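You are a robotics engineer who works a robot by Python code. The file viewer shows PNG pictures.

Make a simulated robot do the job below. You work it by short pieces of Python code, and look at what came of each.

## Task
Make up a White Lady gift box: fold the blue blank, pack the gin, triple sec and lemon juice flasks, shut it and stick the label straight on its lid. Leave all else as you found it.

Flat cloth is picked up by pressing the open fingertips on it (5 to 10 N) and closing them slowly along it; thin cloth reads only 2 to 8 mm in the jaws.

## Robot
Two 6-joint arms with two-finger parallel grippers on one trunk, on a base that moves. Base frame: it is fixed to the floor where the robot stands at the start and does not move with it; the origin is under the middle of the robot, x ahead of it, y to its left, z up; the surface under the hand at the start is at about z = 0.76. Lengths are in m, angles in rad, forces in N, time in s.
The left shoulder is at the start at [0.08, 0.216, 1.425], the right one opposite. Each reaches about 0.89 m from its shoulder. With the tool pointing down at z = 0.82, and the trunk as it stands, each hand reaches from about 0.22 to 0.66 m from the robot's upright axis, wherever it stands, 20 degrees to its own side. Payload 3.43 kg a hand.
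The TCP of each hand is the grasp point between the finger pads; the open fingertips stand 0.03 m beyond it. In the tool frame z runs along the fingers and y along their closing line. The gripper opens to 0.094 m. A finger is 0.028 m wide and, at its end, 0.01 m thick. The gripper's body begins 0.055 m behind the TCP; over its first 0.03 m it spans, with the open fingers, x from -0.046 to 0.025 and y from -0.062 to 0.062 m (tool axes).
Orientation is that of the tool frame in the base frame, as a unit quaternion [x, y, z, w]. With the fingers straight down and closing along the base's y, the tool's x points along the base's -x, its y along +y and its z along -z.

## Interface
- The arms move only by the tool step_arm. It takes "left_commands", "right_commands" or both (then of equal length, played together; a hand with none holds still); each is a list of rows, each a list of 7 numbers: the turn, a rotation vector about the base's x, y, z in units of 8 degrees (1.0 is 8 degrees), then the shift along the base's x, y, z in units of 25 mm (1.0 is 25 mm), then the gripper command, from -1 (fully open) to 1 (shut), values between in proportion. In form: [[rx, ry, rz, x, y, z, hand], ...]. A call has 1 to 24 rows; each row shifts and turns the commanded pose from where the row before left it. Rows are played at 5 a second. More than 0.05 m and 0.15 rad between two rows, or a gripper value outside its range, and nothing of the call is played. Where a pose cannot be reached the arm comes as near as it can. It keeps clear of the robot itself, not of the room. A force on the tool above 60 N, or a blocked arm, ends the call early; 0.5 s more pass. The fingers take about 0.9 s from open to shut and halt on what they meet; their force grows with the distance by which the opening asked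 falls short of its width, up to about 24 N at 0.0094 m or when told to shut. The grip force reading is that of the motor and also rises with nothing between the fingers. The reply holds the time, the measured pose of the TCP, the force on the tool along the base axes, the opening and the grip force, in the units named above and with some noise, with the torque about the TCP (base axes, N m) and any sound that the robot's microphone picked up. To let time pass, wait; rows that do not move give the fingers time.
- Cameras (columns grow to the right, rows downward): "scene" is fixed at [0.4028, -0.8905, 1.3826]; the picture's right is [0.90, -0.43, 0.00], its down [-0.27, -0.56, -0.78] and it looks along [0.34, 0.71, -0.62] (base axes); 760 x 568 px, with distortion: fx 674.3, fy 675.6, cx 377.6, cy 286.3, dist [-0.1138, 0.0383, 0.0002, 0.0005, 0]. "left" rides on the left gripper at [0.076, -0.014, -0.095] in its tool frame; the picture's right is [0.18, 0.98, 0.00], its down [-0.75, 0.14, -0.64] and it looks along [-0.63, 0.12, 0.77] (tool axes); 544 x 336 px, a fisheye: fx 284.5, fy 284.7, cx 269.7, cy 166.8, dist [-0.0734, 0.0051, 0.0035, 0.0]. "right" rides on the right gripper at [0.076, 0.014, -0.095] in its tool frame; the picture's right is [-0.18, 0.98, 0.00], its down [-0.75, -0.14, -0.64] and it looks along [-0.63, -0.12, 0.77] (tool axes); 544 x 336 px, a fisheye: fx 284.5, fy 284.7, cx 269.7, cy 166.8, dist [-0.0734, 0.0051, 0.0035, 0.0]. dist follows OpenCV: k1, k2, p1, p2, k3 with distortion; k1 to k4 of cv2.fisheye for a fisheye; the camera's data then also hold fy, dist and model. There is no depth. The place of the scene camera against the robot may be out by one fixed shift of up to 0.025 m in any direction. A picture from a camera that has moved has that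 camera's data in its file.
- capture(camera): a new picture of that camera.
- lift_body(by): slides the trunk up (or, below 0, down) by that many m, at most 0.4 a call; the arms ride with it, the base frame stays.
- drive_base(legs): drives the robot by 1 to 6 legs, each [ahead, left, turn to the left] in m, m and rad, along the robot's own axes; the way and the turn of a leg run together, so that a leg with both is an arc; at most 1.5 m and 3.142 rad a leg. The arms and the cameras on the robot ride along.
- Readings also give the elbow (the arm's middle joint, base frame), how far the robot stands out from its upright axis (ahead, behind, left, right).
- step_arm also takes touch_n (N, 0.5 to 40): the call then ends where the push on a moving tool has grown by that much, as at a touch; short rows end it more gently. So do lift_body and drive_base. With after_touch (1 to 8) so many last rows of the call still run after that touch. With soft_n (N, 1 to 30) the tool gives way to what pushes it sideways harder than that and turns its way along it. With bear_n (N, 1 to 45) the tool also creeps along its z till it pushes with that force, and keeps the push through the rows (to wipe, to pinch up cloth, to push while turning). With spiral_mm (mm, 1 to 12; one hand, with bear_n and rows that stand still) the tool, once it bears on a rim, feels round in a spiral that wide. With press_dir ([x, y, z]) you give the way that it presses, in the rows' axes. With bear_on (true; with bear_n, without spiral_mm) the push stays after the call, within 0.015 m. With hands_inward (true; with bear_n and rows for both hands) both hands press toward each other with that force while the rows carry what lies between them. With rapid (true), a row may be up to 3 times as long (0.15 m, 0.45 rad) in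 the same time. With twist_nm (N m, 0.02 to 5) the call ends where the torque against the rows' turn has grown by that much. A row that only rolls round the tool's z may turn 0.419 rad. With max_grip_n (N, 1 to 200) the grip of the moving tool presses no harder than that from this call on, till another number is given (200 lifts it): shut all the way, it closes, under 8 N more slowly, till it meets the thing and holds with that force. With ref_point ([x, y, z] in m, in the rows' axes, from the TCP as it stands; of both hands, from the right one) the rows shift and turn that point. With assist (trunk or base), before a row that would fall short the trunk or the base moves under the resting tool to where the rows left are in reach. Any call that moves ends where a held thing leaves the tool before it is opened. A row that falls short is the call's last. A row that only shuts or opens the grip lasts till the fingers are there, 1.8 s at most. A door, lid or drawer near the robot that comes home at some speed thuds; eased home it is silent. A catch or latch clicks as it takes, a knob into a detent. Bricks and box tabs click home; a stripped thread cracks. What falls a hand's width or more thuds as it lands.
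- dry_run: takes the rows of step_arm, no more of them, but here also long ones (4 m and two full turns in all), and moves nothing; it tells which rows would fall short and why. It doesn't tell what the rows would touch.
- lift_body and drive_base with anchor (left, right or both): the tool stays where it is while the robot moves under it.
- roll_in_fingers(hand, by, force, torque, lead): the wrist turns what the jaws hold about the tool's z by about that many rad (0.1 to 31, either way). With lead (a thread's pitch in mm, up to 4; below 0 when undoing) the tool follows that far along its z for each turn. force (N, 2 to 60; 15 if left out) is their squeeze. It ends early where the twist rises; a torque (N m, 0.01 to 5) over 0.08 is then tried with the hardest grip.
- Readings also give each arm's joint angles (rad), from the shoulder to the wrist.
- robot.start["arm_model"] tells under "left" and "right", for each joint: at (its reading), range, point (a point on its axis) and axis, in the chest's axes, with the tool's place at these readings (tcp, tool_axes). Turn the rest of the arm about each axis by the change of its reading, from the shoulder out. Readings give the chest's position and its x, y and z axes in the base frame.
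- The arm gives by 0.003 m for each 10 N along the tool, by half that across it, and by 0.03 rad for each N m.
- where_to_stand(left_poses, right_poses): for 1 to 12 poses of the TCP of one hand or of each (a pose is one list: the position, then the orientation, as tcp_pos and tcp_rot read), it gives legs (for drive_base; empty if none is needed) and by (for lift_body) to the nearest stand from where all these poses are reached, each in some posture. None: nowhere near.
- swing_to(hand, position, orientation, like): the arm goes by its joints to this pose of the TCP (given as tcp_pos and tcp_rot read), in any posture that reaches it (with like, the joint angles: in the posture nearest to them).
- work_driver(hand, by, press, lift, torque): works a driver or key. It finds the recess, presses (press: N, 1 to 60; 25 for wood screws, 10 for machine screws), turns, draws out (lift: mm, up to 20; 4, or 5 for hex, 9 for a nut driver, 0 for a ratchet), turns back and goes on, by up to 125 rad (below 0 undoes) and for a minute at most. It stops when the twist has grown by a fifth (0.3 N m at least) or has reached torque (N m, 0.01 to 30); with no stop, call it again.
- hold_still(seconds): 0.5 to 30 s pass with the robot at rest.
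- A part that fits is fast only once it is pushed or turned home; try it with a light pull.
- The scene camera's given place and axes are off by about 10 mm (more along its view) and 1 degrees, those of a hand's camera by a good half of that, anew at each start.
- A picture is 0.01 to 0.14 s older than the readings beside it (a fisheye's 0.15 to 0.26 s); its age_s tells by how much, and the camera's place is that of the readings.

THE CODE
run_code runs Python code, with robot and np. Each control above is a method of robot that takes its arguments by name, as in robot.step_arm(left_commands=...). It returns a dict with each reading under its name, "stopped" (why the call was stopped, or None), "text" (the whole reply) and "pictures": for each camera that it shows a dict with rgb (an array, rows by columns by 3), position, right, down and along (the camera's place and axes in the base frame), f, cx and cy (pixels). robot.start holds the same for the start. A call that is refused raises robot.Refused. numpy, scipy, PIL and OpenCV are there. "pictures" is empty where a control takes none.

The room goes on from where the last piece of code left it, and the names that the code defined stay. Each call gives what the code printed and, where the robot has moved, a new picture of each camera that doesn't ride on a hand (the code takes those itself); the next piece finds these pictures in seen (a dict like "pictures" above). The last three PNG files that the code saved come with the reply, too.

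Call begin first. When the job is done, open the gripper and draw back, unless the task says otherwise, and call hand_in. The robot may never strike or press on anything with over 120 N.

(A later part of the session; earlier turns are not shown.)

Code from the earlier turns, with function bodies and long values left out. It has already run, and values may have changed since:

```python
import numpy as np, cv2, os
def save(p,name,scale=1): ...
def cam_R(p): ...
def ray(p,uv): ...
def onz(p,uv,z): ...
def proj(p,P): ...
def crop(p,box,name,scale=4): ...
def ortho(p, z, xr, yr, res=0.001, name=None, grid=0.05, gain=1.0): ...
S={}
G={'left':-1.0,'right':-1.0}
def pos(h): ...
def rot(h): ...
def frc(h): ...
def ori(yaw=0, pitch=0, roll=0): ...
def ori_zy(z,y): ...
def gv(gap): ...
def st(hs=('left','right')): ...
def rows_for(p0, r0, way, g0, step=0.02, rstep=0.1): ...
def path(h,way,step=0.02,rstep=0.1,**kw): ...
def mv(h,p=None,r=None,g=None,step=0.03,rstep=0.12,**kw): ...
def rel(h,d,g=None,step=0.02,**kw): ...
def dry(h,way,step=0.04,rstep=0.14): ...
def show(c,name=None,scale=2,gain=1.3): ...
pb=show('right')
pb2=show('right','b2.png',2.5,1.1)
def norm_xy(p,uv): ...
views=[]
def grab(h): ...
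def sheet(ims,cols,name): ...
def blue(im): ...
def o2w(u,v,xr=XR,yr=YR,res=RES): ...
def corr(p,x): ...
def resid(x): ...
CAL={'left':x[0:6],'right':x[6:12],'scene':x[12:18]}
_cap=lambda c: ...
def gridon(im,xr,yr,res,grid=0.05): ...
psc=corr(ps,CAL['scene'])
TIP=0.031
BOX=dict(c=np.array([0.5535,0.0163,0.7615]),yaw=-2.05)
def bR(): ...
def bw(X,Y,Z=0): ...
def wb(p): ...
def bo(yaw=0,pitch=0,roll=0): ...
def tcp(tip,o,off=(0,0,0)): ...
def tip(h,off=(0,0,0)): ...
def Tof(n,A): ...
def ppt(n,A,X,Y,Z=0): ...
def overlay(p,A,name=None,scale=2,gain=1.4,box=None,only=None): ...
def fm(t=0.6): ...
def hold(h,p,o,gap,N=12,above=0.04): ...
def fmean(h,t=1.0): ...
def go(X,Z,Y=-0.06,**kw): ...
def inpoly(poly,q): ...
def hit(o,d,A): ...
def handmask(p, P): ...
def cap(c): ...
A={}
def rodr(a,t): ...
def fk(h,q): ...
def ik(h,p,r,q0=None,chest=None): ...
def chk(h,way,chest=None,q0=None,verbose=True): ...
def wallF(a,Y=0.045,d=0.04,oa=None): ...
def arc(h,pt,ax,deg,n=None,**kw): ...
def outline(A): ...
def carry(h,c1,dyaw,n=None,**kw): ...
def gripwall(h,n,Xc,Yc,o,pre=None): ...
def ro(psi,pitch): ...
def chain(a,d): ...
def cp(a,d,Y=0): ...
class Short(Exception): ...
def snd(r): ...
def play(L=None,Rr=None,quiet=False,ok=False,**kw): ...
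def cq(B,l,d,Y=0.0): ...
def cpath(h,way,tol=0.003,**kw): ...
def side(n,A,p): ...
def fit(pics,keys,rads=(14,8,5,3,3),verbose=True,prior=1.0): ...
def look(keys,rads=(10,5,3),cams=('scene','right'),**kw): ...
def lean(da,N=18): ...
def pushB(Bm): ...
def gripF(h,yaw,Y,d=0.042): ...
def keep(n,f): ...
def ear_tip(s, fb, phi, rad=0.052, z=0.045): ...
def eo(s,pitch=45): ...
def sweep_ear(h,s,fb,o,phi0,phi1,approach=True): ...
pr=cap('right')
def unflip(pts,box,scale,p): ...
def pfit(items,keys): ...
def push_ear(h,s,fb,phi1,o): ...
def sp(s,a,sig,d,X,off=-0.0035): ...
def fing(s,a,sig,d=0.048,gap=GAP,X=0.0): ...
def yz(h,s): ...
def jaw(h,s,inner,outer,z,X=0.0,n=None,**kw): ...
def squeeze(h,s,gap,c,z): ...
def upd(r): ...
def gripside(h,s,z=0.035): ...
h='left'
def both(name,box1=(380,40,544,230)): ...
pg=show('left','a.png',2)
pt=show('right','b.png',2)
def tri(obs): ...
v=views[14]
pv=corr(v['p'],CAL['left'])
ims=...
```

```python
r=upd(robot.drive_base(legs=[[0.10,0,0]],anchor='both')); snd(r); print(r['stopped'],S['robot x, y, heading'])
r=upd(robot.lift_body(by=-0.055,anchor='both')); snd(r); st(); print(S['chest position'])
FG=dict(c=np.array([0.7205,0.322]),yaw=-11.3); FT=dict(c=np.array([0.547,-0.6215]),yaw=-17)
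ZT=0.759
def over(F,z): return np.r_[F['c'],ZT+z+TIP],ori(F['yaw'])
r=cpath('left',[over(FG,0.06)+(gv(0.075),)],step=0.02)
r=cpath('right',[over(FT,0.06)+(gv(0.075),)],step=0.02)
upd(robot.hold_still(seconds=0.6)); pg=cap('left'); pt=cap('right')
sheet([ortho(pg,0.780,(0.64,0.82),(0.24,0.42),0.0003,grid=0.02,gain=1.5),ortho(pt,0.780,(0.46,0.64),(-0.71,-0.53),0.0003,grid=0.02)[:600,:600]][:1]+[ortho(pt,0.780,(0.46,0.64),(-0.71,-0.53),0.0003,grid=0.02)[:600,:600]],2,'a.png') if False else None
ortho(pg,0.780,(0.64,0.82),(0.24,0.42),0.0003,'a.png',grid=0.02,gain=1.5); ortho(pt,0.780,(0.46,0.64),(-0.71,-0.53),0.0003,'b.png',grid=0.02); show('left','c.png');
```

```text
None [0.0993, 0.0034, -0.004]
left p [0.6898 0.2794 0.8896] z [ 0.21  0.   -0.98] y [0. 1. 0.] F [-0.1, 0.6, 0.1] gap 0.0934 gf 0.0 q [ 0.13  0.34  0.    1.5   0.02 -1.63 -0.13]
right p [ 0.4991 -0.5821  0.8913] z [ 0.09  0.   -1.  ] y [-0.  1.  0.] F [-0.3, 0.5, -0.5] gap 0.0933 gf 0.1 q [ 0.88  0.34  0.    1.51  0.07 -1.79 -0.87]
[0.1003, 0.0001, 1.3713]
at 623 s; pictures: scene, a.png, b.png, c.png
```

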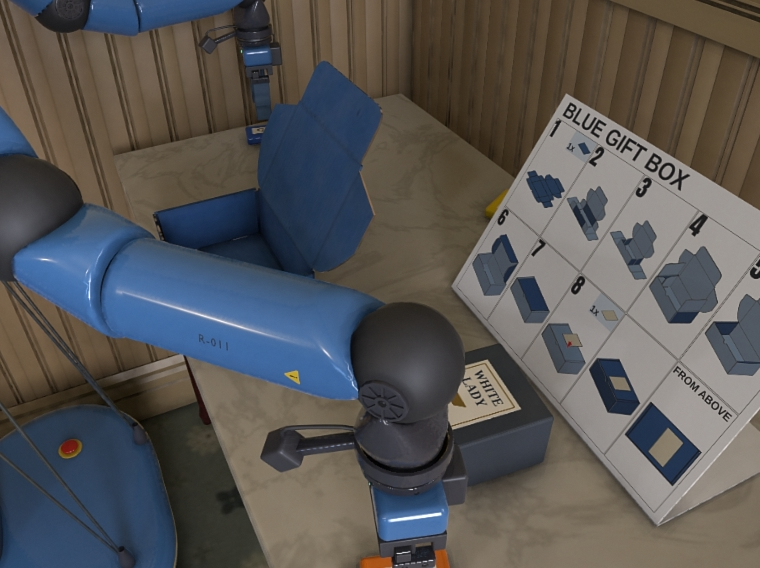

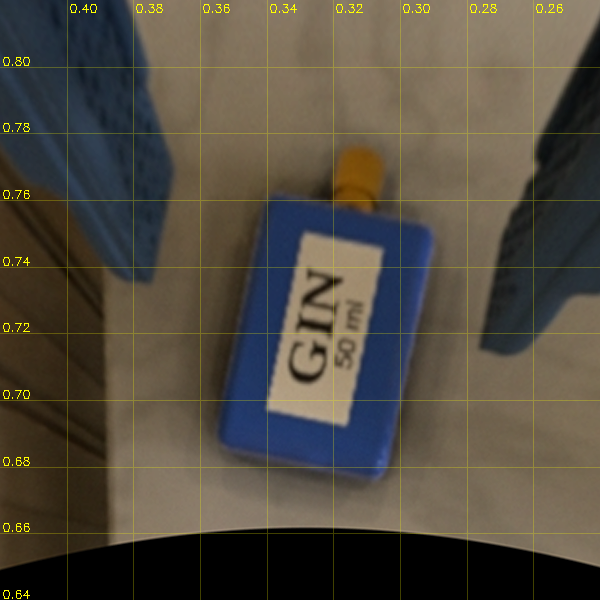

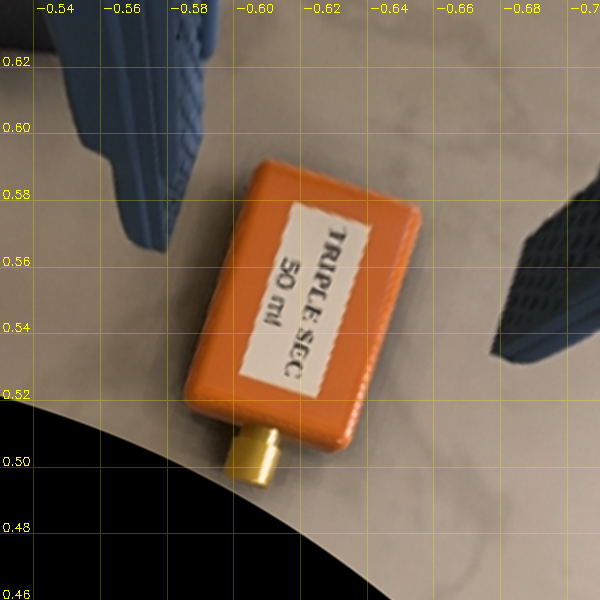

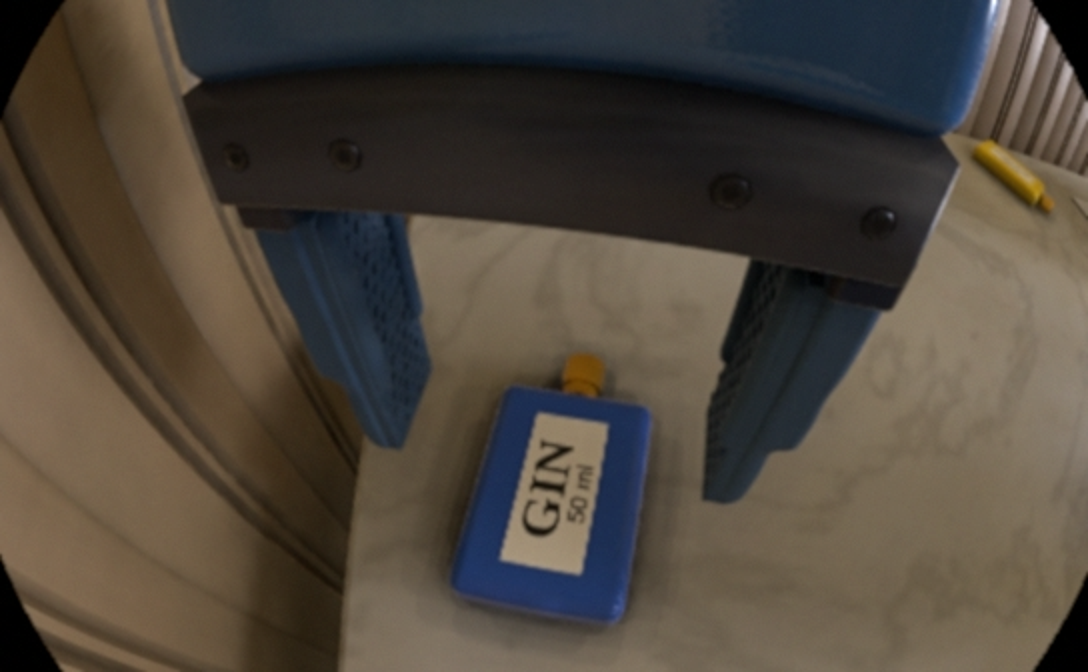

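```python
FG['c']=np.array([0.7215,0.3225]); FT['c']=np.array([0.550,-0.6215])
for h,F in(('left',FG),('right',FT)):
    r=cpath(h,[over(F,0.028)],step=0.012)
    r=cpath(h,[over(F,0.004)],step=0.005,touch_n=4)
    r=mv(h,g=gv(0.058)); r=mv(h,g=gv(0.041)); upd(robot.hold_still(seconds=0.5)); st([h])
    r=rel(h,(0,0,0.015),step=0.005); print(fmean(h)); r=rel(h,(0,0,0.085),step=0.015); st([h])
show('left','a.png'); show('right','b.png');
```

```text
left p [0.7229 0.3214 0.7951] z [ 0.  0. -1.] y [0.2  0.98 0.  ] F [-0.9, -0.7, -0.3] gap 0.0553 gf 24.0 q [ 0.19  0.65  0.    0.7   0.   -1.35 -0.39]
[ 1.2 -0.3 -0.8]
left p [0.7217 0.3212 0.8946] z [ 0.  0. -1.] y [0.2  0.98 0.  ] F [0.2, -0.3, -1.1] gap 0.0553 gf 24.0 q [ 0.19  0.59  0.    1.13  0.   -1.72 -0.39]
right p [ 0.5509 -0.6199  0.7919] z [-0.   -0.01 -1.  ] y [ 0.29  0.96 -0.01] F [-0.1, 0.0, -0.3] gap 0.0549 gf 24.6 q [ 0.83  0.64  0.    0.71 -0.01 -1.35 -0.52]
[ 0.6  0.5 -0.6]
right p [ 0.5521 -0.6225  0.8933] z [-0.   -0.01 -1.  ] y [ 0.29  0.96 -0.01] F [0.0, 0.3, -1.1] gap 0.0549 gf 24.4 q [ 0.83  0.58  0.    1.13 -0.   -1.71 -0.53]
at 639 s; pictures: scene, a.png, b.png
```

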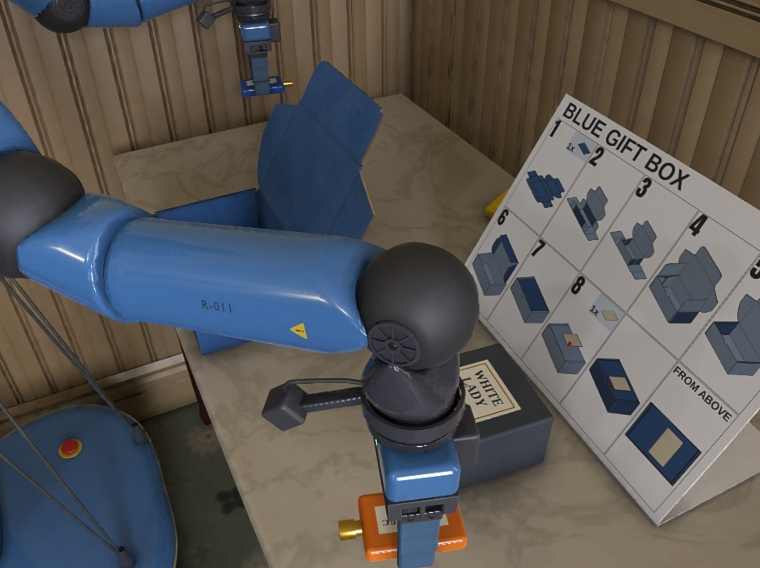

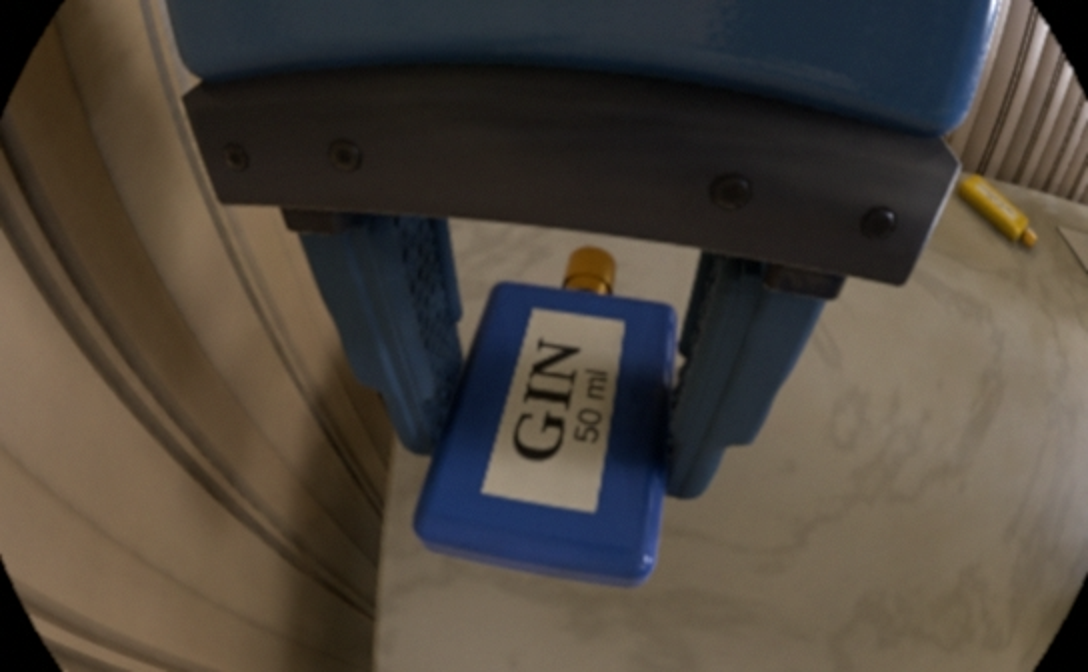

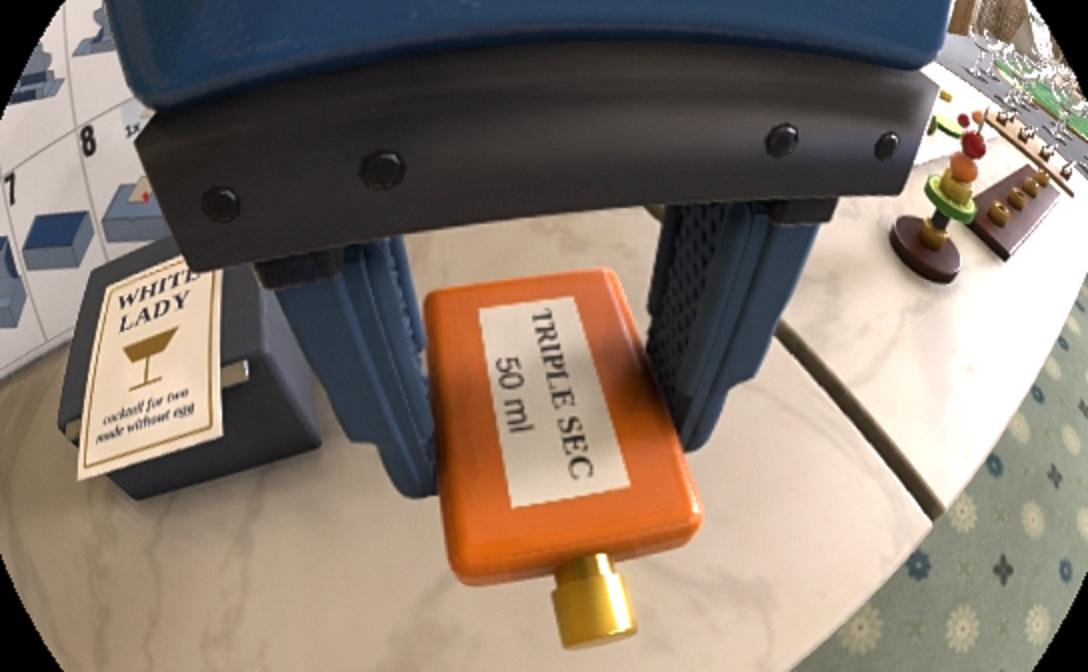

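```python
r=cpath('left',[((0.60,0.24,0.90),ori(-5)),((0.52,0.10,0.895),ori(0)),(bw(-0.003,0.062,0.10+TIP),bo())],step=0.02)
upd(robot.hold_still(seconds=0.6))
P=look(['x','y','yaw'],rads=(8,5,3),cams=('scene','left'))
overlay(P[1],A,'a.png',2,gain=1.8,only=['base','F','B','OL','OR','SL','SR','IL','IR']); overlay(P[0],A,'b.png',3,box=(100,50,420,380));
```

```text
fit {'x': 533.8, 'y': -116.6, 'yaw': -0.0} med 0.3 {'base': 1, 'F': 2, 'B': 2, 'lid': 3, 'T': 43, 'BL': 1, 'OL': 21, 'SL': 15, 'DL': 28, 'FR': 2, 'OR': 28, 'DR': 6, 'BR': 1, 'SR': 13}
at 646 s; pictures: scene, a.png, b.png
```

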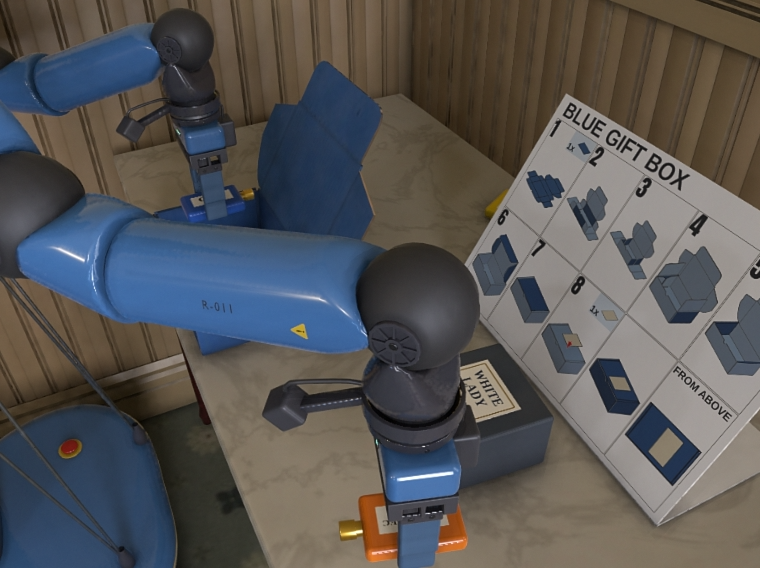

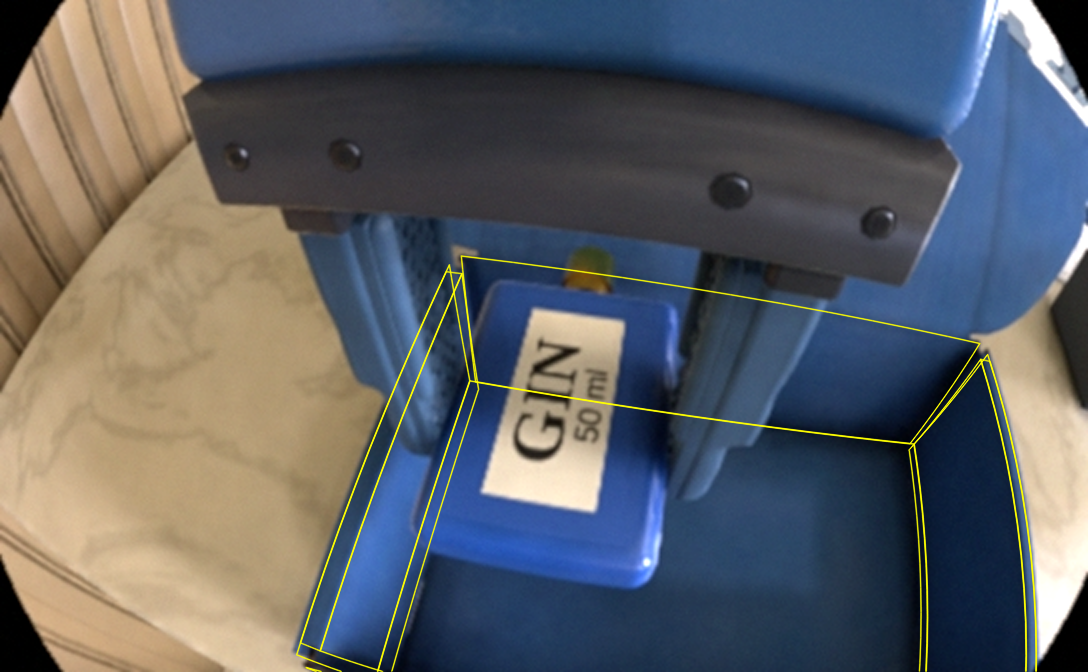

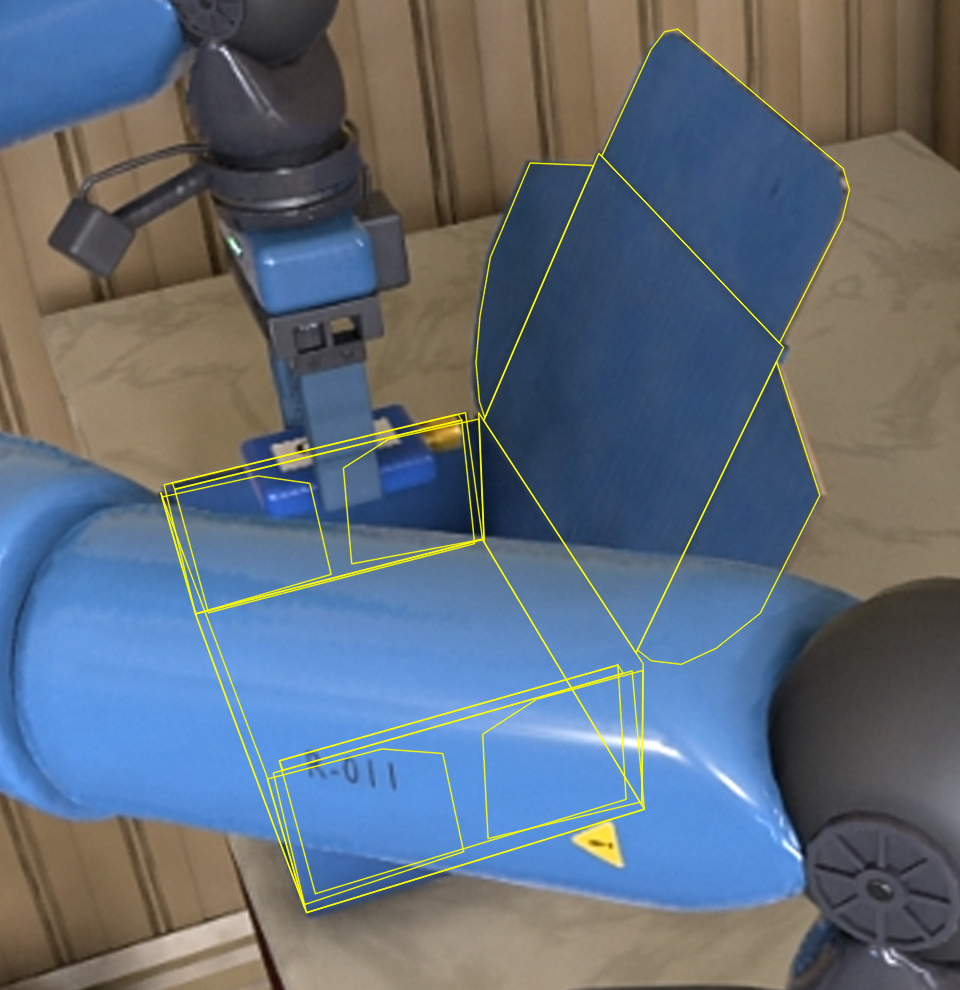

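```python
BOX['c'][1]=-0.1175
def place(h,X,Y,zt=0.012):
    r=cpath(h,[(bw(X,Y,0.10+TIP),bo())],step=0.012)
    r=cpath(h,[(bw(X,Y,zt+TIP),bo())],step=0.008,touch_n=4)
    r=rel(h,(0,0,-0.014),step=0.002,touch_n=2.5,ok=True); print('down',np.round(wb(tip(h)),4),frc(h))
    r=mv(h,g=gv(0.062)); upd(robot.hold_still(seconds=0.5)); st([h])
    r=rel(h,(0,0,0.035),step=0.008)
place('left',0.0,0.060)
pl=cap('left'); ortho(pl,0.783,(0.44,0.63),(-0.25,0.02),0.0003,'a.png',grid=0.02,gain=2)
r=cpath('left',[(bw(0,0.015,0.04+TIP),bo(),1.0)],step=0.012); upd(robot.hold_still(seconds=0.5))
r=cpath('left',[(bw(0,0.015,0.008+TIP),bo())],step=0.008,touch_n=4)
r=cpath('left',[(bw(0,0.069-0.0275-0.010,0.008+TIP),bo())],step=0.003,touch_n=5)
r=rel('left',(0,-0.006,0),step=0.006); r=rel('left',(0,0,0.095),step=0.015); r=mv('left',g=-1); upd(robot.hold_still(seconds=0.5))
pl=cap('left'); ortho(pl,0.783,(0.44,0.63),(-0.25,0.02),0.0003,'b.png',grid=0.02,gain=2);
```

```text
>> stopped in row 6 (left hand): the force on the tool changed by as much as was asked; the commanded pose now lies on the row's line, as far along as the tool got
down [-0.0008  0.0573  0.0066] [ 0.4  1.1 -0.6]
left p [ 0.5331 -0.0604  0.798 ] z [-0.01  0.   -1.  ] y [ 0.  1. -0.] F [0.9, 0.3, 0.1] gap 0.0623 gf 0.1 q [-0.66  0.26  0.    1.34  0.   -1.6   0.66]
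at 664 s; pictures: scene, a.png, b.png
```

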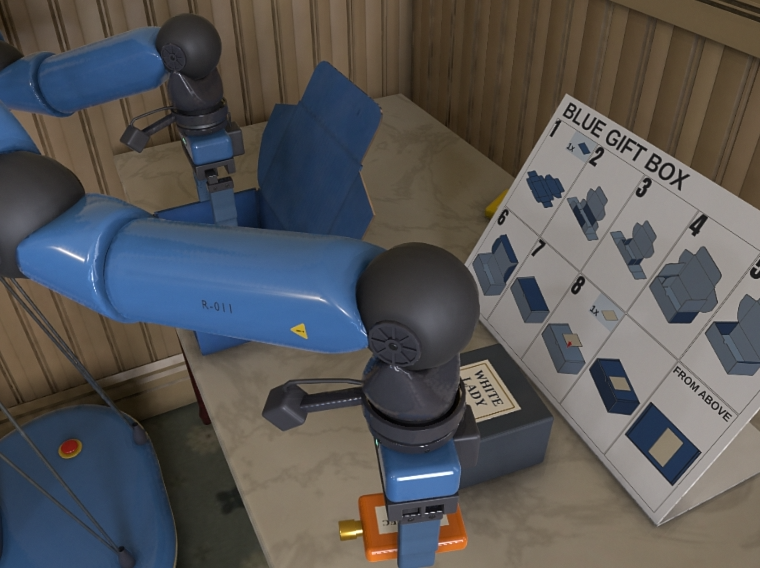

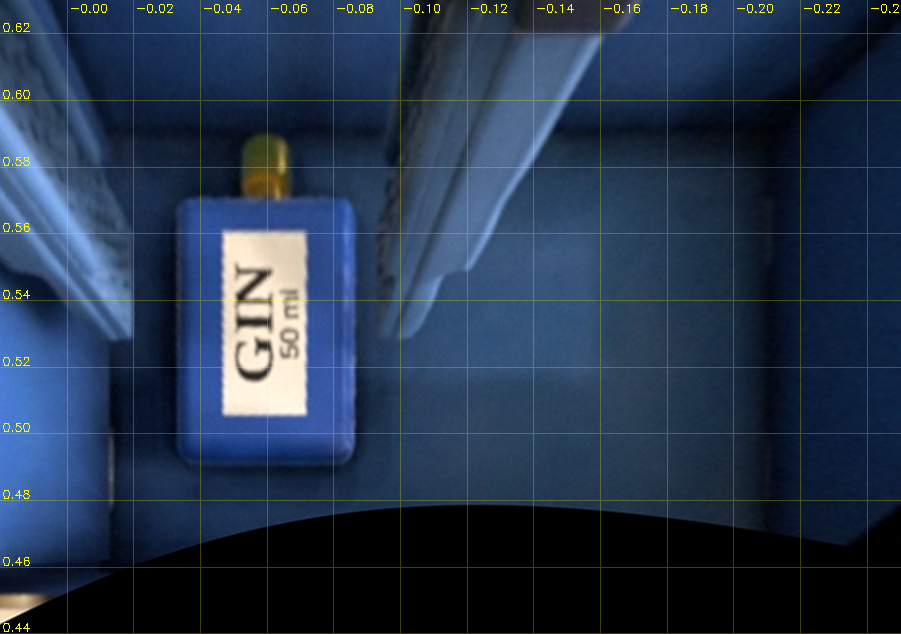

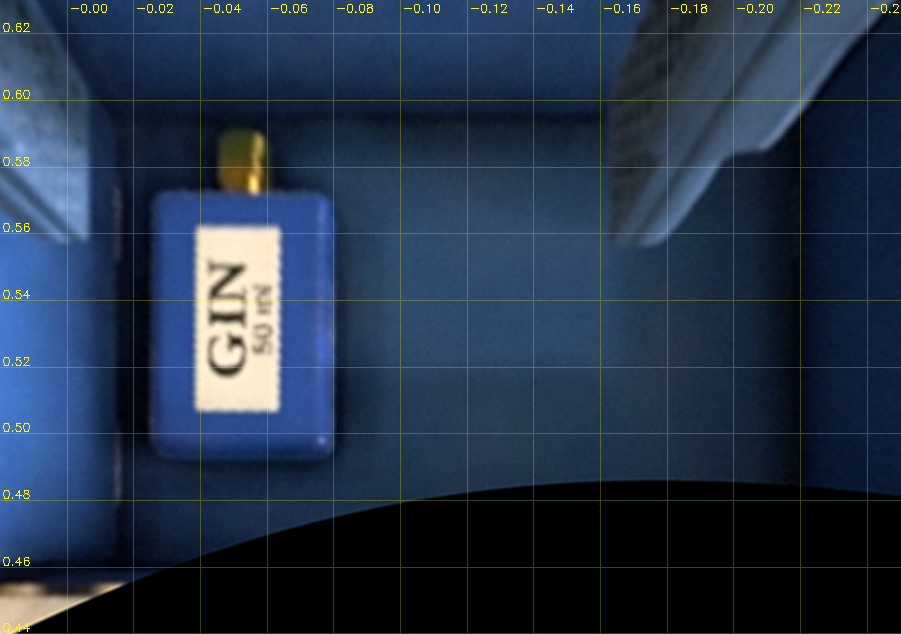

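```python
r=cpath('left',[((0.50,0.05,0.90),ori(0)),((0.50,0.22,0.90),ori(0))],step=0.025)
r=cpath('right',[((0.51,-0.50,0.895),ori(-8)),((0.50,-0.33,0.895),ori(0)),(bw(0.01,-0.008,0.10+TIP),bo())],step=0.02)
place('right',0.016,-0.009)
r=cpath('right',[(bw(0.016,-0.056,0.04+TIP),bo(),1.0)],step=0.012); upd(robot.hold_still(seconds=0.5))
r=cpath('right',[(bw(0.016,-0.056,0.008+TIP),bo())],step=0.008,touch_n=4)
r=cpath('right',[(bw(0.016,0.011-0.0275-0.010,0.008+TIP),bo())],step=0.003,touch_n=5)
r=rel('right',(0,-0.006,0),step=0.006); r=rel('right',(0,0,0.095),step=0.015); r=mv('right',g=-1); upd(robot.hold_still(seconds=0.5))
pr=cap('right'); ortho(pr,0.783,(0.44,0.63),(-0.25,0.02),0.0003,'b.png',grid=0.02,gain=2);
```

```text
[0.5  0.05 0.9 ] q [-0.48  0.05  1.93  0.   -1.98  0.48] err 0.002 elbow [0.23 0.19 1.01] wrist [0.5  0.05 1.11]
[0.5  0.22 0.9 ] q [ 0.01 -0.06  2.05  0.   -1.98 -0.01] err 0.006 elbow [0.2  0.22 1.01] wrist [0.5  0.22 1.11]
Traceback (most recent call last):
  File "code75", line 2, in <module>
    r=cpath('left',[((0.50,0.05,0.90),ori(0)),((0.50,0.22,0.90),ori(0))],step=0.025)
  File "code30", line 8, in cpath
    chk(h,w2); raise Short('ik %.3f'%e)
               ^^^^^^^^^^^^^^^^^^^^^^^^
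Short: ik 0.006
at 664 s; pictures: none, as the robot has not moved
```

```python
r=cpath('left',[((0.53,0.06,0.895),ori(0,5)),((0.55,0.24,0.89),ori(0,10))],step=0.025)
r=cpath('right',[((0.53,-0.50,0.892),ori(-8)),((0.525,-0.33,0.89),ori(0)),(bw(0.01,-0.008,0.10+TIP),bo())],step=0.02)
place('right',0.016,-0.009)
r=cpath('right',[(bw(0.016,-0.056,0.04+TIP),bo(),1.0)],step=0.012); upd(robot.hold_still(seconds=0.5))
r=cpath('right',[(bw(0.016,-0.056,0.008+TIP),bo())],step=0.008,touch_n=4)
r=cpath('right',[(bw(0.016,0.011-0.0275-0.010,0.008+TIP),bo())],step=0.003,touch_n=5)
r=rel('right',(0,-0.006,0),step=0.006); r=rel('right',(0,0,0.092),step=0.015); r=mv('right',g=-1); upd(robot.hold_still(seconds=0.5))
pr=cap('right'); ortho(pr,0.783,(0.44,0.63),(-0.25,0.02),0.0003,'b.png',grid=0.02,gain=2);
```

```text
>> stopped in row 5 (right hand): the force on the tool changed by as much as was asked; the commanded pose now lies on the row's line, as far along as the tool got
down [ 0.0173 -0.0086  0.0022] [-0.6  0.3  1.3]
right p [ 0.5488 -0.1273  0.7941] z [ 0.  0. -1.] y [-0.  1.  0.] F [0.0, -0.2, 0.0] gap 0.0622 gf 0.1 q [-0.24  0.06  0.    1.59  0.   -1.65  0.23]
at 693 s; pictures: scene, b.png
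```

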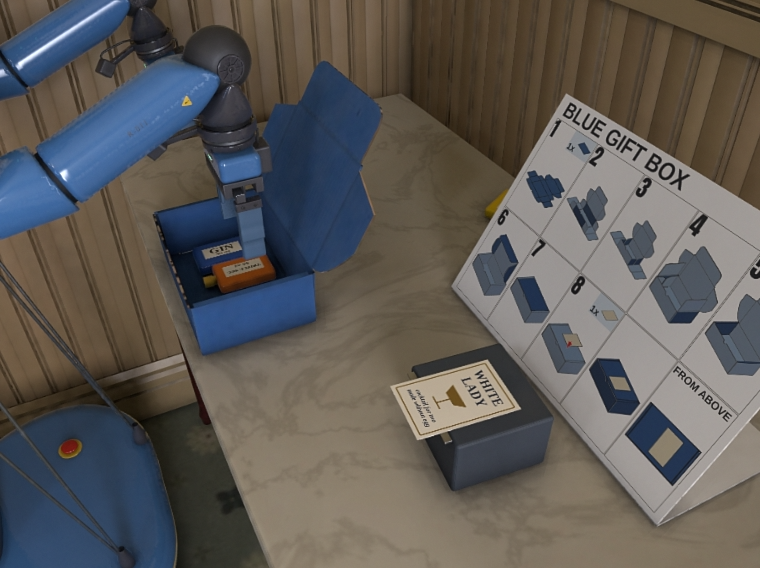

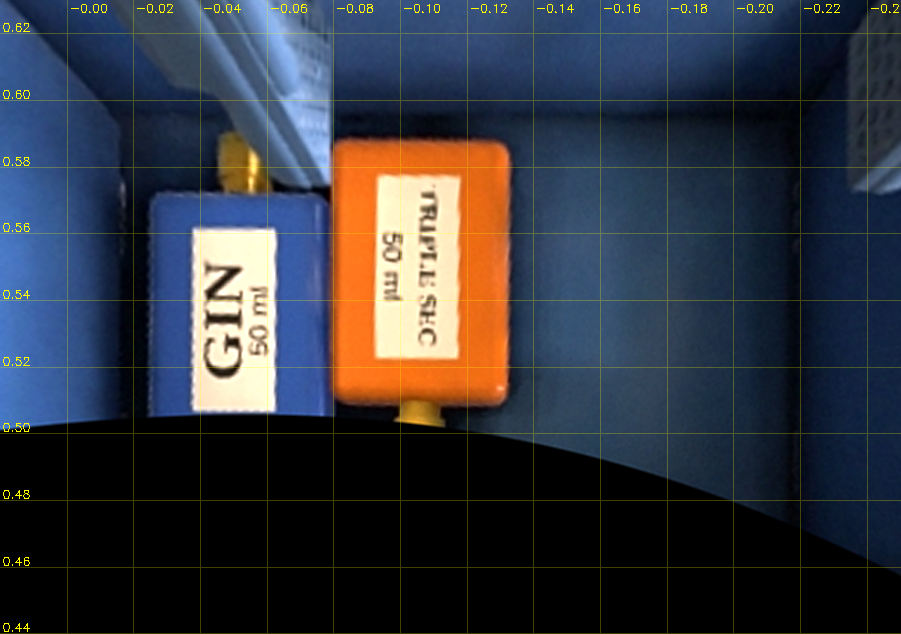

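```python
pb2c=corr(pb2,CAL['right']); pbc=corr(pb,CAL['right']); v6=corr(views[6]['p'],CAL['right'])
sheet([ortho(q,0.780,(0.88,1.10),(-0.26,0.0),0.0005,grid=0.02,gain=1.5) for q in (pb2c,pbc,v6)],3,'a.png')
for ch in [(0.2,0,1.30),(0.2,0,1.22),(0.16,0,1.22),(0.24,0,1.28)]:
  for pit in (15,25,35):
    o=ori(25,pit,0); q,e,P_=ik('right',tcp((1.0,-0.11,0.766),o),o,[0,0.7,0.7,0,-1.2,0],ch); print(ch,pit,np.round(q,2),round(e,3),np.round(P_[2],2))
```

```text
(0.2, 0, 1.3) 15 [-0.16  1.24  0.23 -0.06 -0.76 -0.24] 0.258 [ 0.63 -0.16  1.22]
(0.2, 0, 1.3) 25 [-0.17  1.11  0.23 -0.12 -0.65 -0.19] 0.158 [ 0.62 -0.16  1.17]
(0.2, 0, 1.3) 35 [-0.18  0.95  0.23 -0.19 -0.57 -0.13] 0.015 [ 0.59 -0.16  1.12]
(0.2, 0, 1.22) 15 [-0.16  1.25  0.23 -0.05 -0.97 -0.26] 0.142 [ 0.63 -0.16  1.14]
(0.2, 0, 1.22) 25 [-0.17  0.94  0.57 -0.08 -1.08 -0.25] 0.0 [ 0.59 -0.16  1.04]
(0.2, 0, 1.22) 35 [-0.18  0.75  0.86 -0.12 -1.02 -0.23] 0.0 [ 0.55 -0.17  0.98]
(0.16, 0, 1.22) 15 [-0.15  1.39  0.23 -0.05 -0.85 -0.26] 0.28 [ 0.6  -0.16  1.19]
(0.16, 0, 1.22) 25 [-0.16  1.25  0.23 -0.1  -0.76 -0.22] 0.178 [ 0.59 -0.16  1.14]
(0.16, 0, 1.22) 35 [-0.17  1.08  0.23 -0.15 -0.69 -0.18] 0.017 [ 0.57 -0.16  1.08]
(0.24, 0, 1.28) 15 [-0.17  1.08  0.23 -0.05 -0.95 -0.24] 0.058 [ 0.65 -0.16  1.14]
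(0.24, 0, 1.28) 25 [-0.18  0.76  0.73 -0.09 -1.06 -0.23] 0.0 [ 0.59 -0.17  1.04]
(0.24, 0, 1.28) 35 [-0.19  0.61  0.93 -0.13 -0.95 -0.2 ] 0.0 [ 0.55 -0.17  1.  ]
at 693 s; pictures: a.png
```

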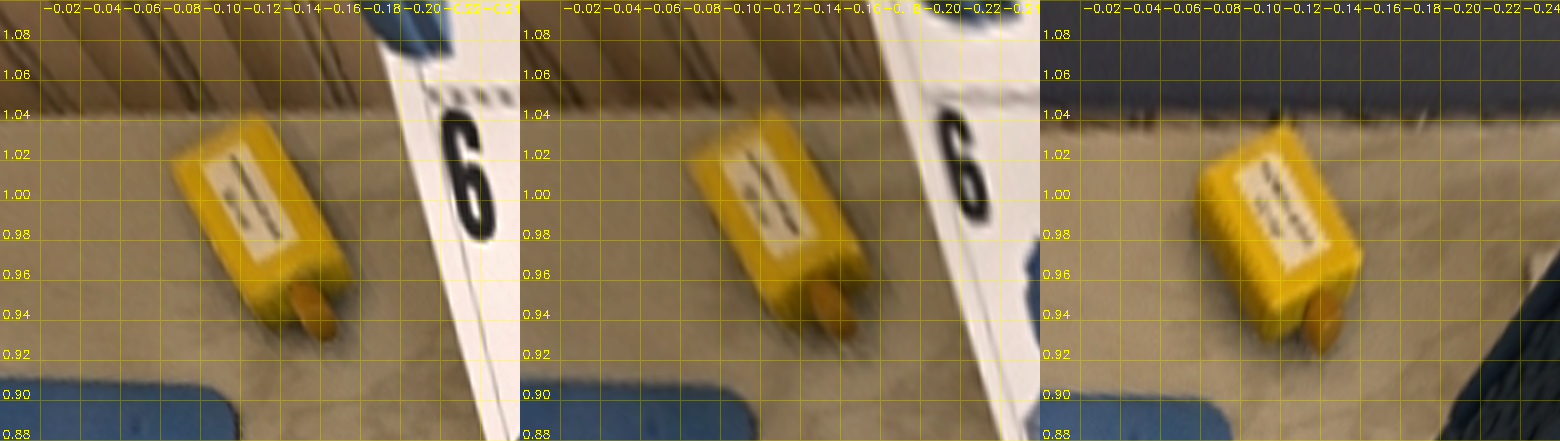

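```python
st()
print(BOX, A)
print(S.keys())
```

```text
left p [0.5511 0.2375 0.8913] z [ 0.18 -0.   -0.98] y [ 0.  1. -0.] F [0.0, 0.1, 0.0] gap 0.0942 gf 0.1 q [ 0.07 -0.03  0.    1.98  0.01 -1.78 -0.06]
right p [ 0.552  -0.1491  0.8926] z [ 0.  0. -1.] y [0.01 1.   0.  ] F [0.6, 0.9, -1.0] gap 0.0936 gf 0.1 q [-0.18  0.09  0.    1.87  0.   -1.95  0.18]
{'c': array([ 0.53378613, -0.1175    ,  0.7607    ]), 'yaw': np.float64(-0.0338366552879279)} {'F': 88, 'B': np.float64(85.48722792610238), 'lid': np.float64(-24.75978734216119), 'T': np.float64(-1.2603045146756813), 'OR': 90, 'OL': 90, 'FR': 90, 'BR': 90, 'SR': 90, 'IR': 90, 'FL': 90, 'BL': 90, 'SL': 90, 'IL': 90}
dict_keys(['stopped', 'text', 'clock', 'left_tcp_pos', 'left_tcp_rot', 'left_wrist_force', 'left_ft_torque', 'left_finger_gap', 'left_finger_force', 'left_joint angles', 'left_elbow', 'right_tcp_pos', 'right_tcp_rot', 'right_wrist_force', 'right_ft_torque', 'right_finger_gap', 'right_finger_force', 'right_joint angles', 'right_elbow', 'trunk travel left (down, up)', 'robot x, y, heading', 'stands out', 'chest position', 'chest axes', 'arm_model', "right joints allow a turn about the tool's z of", 'left hand out of reach, approached as far as the arm can', "left joints allow a turn about the tool's z of", 'right hand out of reach, approached as far as the arm can', 'left_mean force', 'right_mean force', 'stopped in row 14 (left hand)', 'left_still pressing with', 'heard', 'right_still pressing with', 'stopped in row 6 (left hand)', 'stopped in row 5 (right hand)'])
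at 693 s; pictures: none, as the robot has not moved
```

```python
ps=show('scene','s.png',scale=2,gain=1.2)
pr=show('right','r.png')
pl=show('left','l.png')
print(S['robot x, y, heading'],S['chest position'],S['stands out'],S['trunk travel left (down, up)'])
print(G)
```

```text
[0.0993, 0.0034, -0.004] [0.1003, -0.0002, 1.3704] [0.498, 0.377, 0.305, 0.304] [-0.703, 0.137]
{'left': -1.0, 'right': -1.0}
at 693 s; pictures: s.png, r.png, l.png
```

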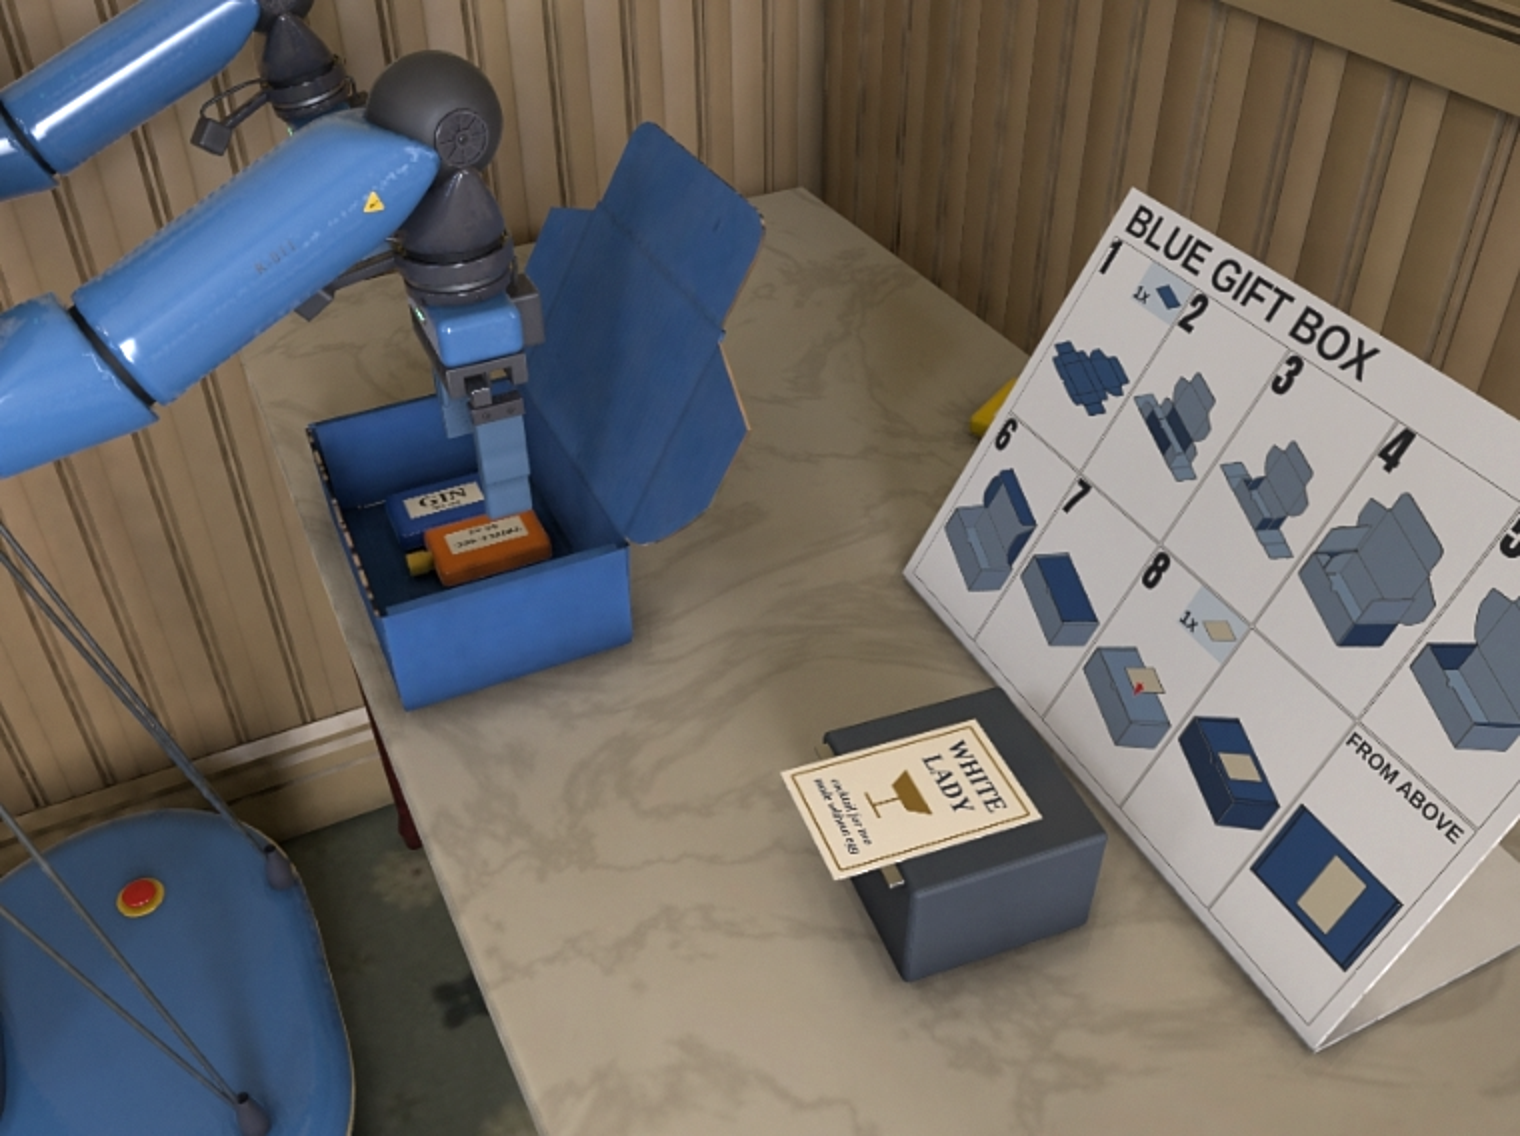

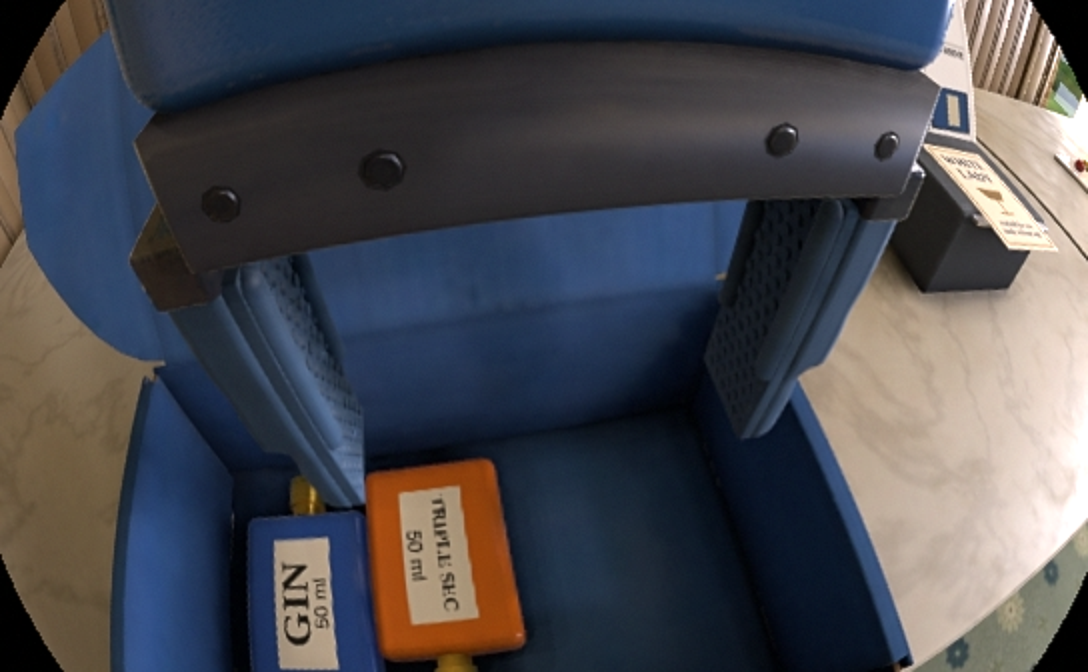

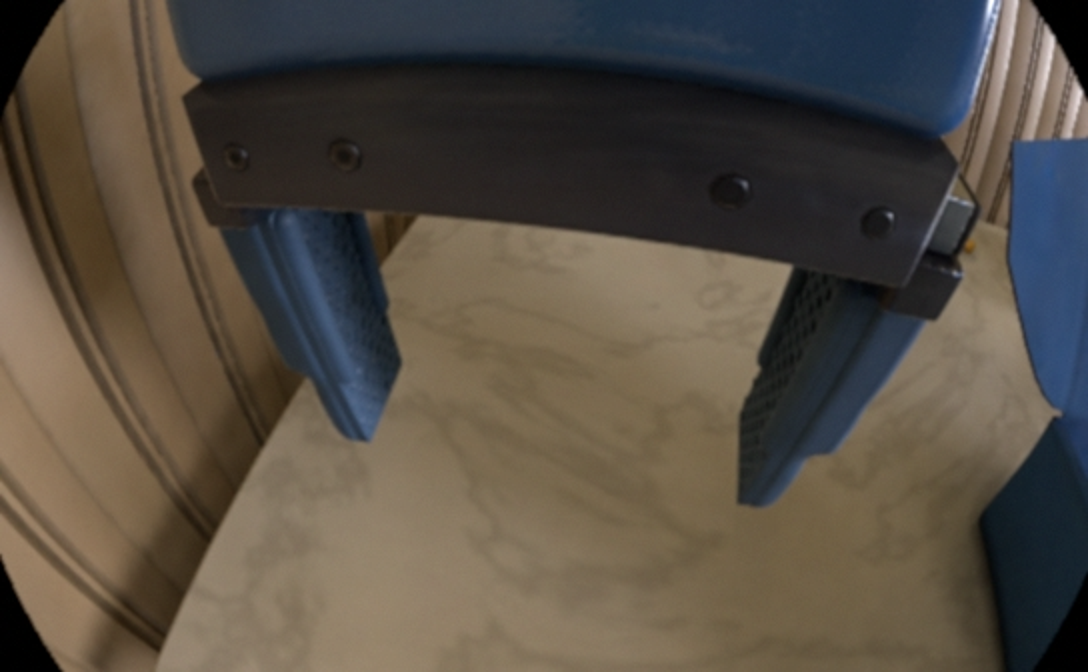

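```python
print(S['left_elbow'],S['right_elbow'])
for ch in [(0.10,0,1.37),(0.24,0,1.28)]:
    print('chest',ch)
    for d,pt in [((0.50,0.22,-0.10),80),((0.48,0.22,-0.05),90),((0.45,0.22,-0.10),70),((0.52,0.22,-0.12),70),((0.5,0.22,0.0),100)]:
        chk('left',[(np.array(ch)+d,ori(0,pt))],chest=ch)
print('right')
F=np.array([0.997,-0.123,0.759+0.012])
for ch in [(0.22,0,1.28),(0.24,0,1.28),(0.26,0,1.30),(0.28,0,1.33)]:
    for pt in (15,25,35):
        o=ro(29,pt); print(ch,pt,end=' '); chk('right',[(tcp(F,o),o)],chest=ch)
```

```text
[0.2053, 0.216, 1.0085] [0.2466, -0.2026, 1.011]
chest (0.1, 0, 1.37)
[0.6  0.22 1.27] q [ 0.02  0.11  2.54  0.02 -1.42 -0.01] err 0.088 elbow [0.26 0.22 1.01] wrist [0.44 0.22 1.28]
[0.58 0.22 1.32] q [ 0.02  0.09  2.54  0.02 -1.32 -0.01] err 0.144 elbow [0.25 0.22 1.01] wrist [0.44 0.22 1.27]
[0.55 0.22 1.27] q [ 0.02  0.14  2.54  0.02 -1.82 -0.  ] err 0.168 elbow [0.27 0.22 1.02] wrist [0.44 0.22 1.28]
[0.62 0.22 1.25] q [ 0.02  0.23  2.54  0.02 -1.63 -0.01] err 0.040 elbow [0.3  0.22 1.03] wrist [0.45 0.22 1.31]
[0.6  0.22 1.37] q [ 0.02  0.22  2.54  0.02 -1.2  -0.  ] err 0.105 elbow [0.29 0.22 1.02] wrist [0.45 0.22 1.3 ]
chest (0.24, 0, 1.28)
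[0.74 0.22 1.18] q [ 0.02  0.11  2.54  0.02 -1.42 -0.01] err 0.088 elbow [0.4  0.22 0.92] wrist [0.58 0.22 1.19]
[0.72 0.22 1.23] q [ 0.02  0.09  2.54  0.02 -1.32 -0.01] err 0.144 elbow [0.39 0.22 0.92] wrist [0.58 0.22 1.18]
[0.69 0.22 1.18] q [ 0.02  0.14  2.54  0.02 -1.82 -0.  ] err 0.168 elbow [0.41 0.22 0.93] wrist [0.58 0.22 1.19]
[0.76 0.22 1.16] q [ 0.02  0.23  2.54  0.02 -1.63 -0.01] err 0.040 elbow [0.44 0.22 0.94] wrist [0.59 0.22 1.22]
[0.74 0.22 1.28] q [ 0.02  0.22  2.54  0.02 -1.2  -0.  ] err 0.105 elbow [0.43 0.22 0.93] wrist [0.59 0.22 1.21]
right
(0.22, 0, 1.28) 15 [ 0.99  -0.127  0.801] q [-0.1   1.17  0.23  0.13 -0.9  -0.47] err 0.146 elbow [ 0.65 -0.18  1.17] wrist [ 0.95 -0.15  1.08]
(0.22, 0, 1.28) 25 [ 0.986 -0.129  0.799] q [-0.07  0.91  0.46  0.22 -0.98 -0.52] err 0.000 elbow [ 0.61 -0.19  1.09] wrist [ 0.91 -0.17  0.98]
(0.22, 0, 1.28) 35 [ 0.981 -0.132  0.796] q [-0.05  0.72  0.75  0.32 -0.94 -0.58] err 0.000 elbow [ 0.57 -0.2   1.03] wrist [ 0.88 -0.19  0.96]
(0.24, 0, 1.28) 15 [ 0.99  -0.127  0.801] q [-0.1   1.07  0.23  0.12 -1.   -0.46] err 0.033 elbow [ 0.65 -0.18  1.14] wrist [ 0.95 -0.15  1.02]
(0.24, 0, 1.28) 25 [ 0.986 -0.129  0.799] q [-0.08  0.76  0.74  0.2  -1.11 -0.48] err 0.000 elbow [ 0.6  -0.19  1.04] wrist [ 0.91 -0.17  0.98]
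(0.24, 0, 1.28) 35 [ 0.981 -0.132  0.796] q [-0.05  0.63  0.92  0.3  -1.01 -0.55] err 0.000 elbow [ 0.56 -0.2   1.01] wrist [ 0.88 -0.19  0.96]
(0.26, 0, 1.3) 15 [ 0.99  -0.127  0.801] q [-0.1   0.88  0.49  0.11 -1.13 -0.44] err 0.000 elbow [ 0.64 -0.18  1.1 ] wrist [ 0.94 -0.15  1.  ]
(0.26, 0, 1.3) 25 [ 0.986 -0.129  0.799] q [-0.08  0.68  0.83  0.2  -1.11 -0.48] err 0.000 elbow [ 0.6  -0.2   1.04] wrist [ 0.91 -0.17  0.98]
(0.26, 0, 1.3) 35 [ 0.981 -0.132  0.796] q [-0.05  0.56  0.98  0.31 -1.   -0.55] err 0.000 elbow [ 0.56 -0.2   1.01] wrist [ 0.88 -0.19  0.96]
(0.28, 0, 1.33) 15 [ 0.99  -0.127  0.801] q [-0.11  0.8   0.56  0.11 -1.12 -0.44] err 0.000 elbow [ 0.64 -0.19  1.1 ] wrist [ 0.94 -0.15  1.  ]
(0.28, 0, 1.33) 25 [ 0.986 -0.129  0.799] q [-0.08  0.62  0.84  0.2  -1.07 -0.49] err 0.000 elbow [ 0.6  -0.2   1.06] wrist [ 0.91 -0.17  0.98]
(0.28, 0, 1.33) 35 [ 0.981 -0.132  0.796] q [-0.05  0.5   0.98  0.32 -0.94 -0.57] err 0.000 elbow [ 0.57 -0.2   1.03] wrist [ 0.88 -0.19  0.96]
at 693 s; pictures: none, as the robot has not moved
```

```python
cpath('right',[((0.55,-0.16,0.915),ori(0,8)),((0.55,-0.30,0.93),ori(0,15))],step=0.025)
cpath('left',[((0.545,0.10,0.905),ori(0,4),gv(0.045))],step=0.025)
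gripside('left',+1)
carry('left',np.array([0.545,0.125]),-BOX['yaw'],step=0.015)
st(['left'])
mv('left',g=gv(0.045)); upd(robot.hold_still(seconds=0.5))
rel('left',(0,0,0.08))
P=look(['x','y','yaw','lid','B'],cams=('scene','left'))
overlay(P[0],A,'s.png'); overlay(P[1],A,'l.png')
```

```text
left p [0.536  0.0016 0.8263] z [ 0.  0. -1.] y [0.01 1.   0.  ] F [-1.0, -0.4, 1.5] gap 0.0136 gf 14.7 q [-0.54  0.16  0.    1.56  0.   -1.72  0.54]
left p [0.5457 0.2439 0.8269] z [-0. -0. -1.] y [ 0.01  1.   -0.  ] F [-0.1, -0.8, -0.2] gap 0.0136 gf 14.6 q [ 0.08  0.03  0.    1.72  0.   -1.75 -0.08]
fit {'x': 558.3, 'y': 127.0, 'yaw': -0.6, 'lid': -36.1, 'B': 96.6} med 0.32 {'F': 5, 'lid': 3, 'T': 43, 'FL': 1, 'OL': 19, 'DL': 5, 'BR': 1, 'OR': 16, 'DR': 21, 'SL': 18, 'SR': 9}
at 709 s; pictures: scene, s.png, l.png
```

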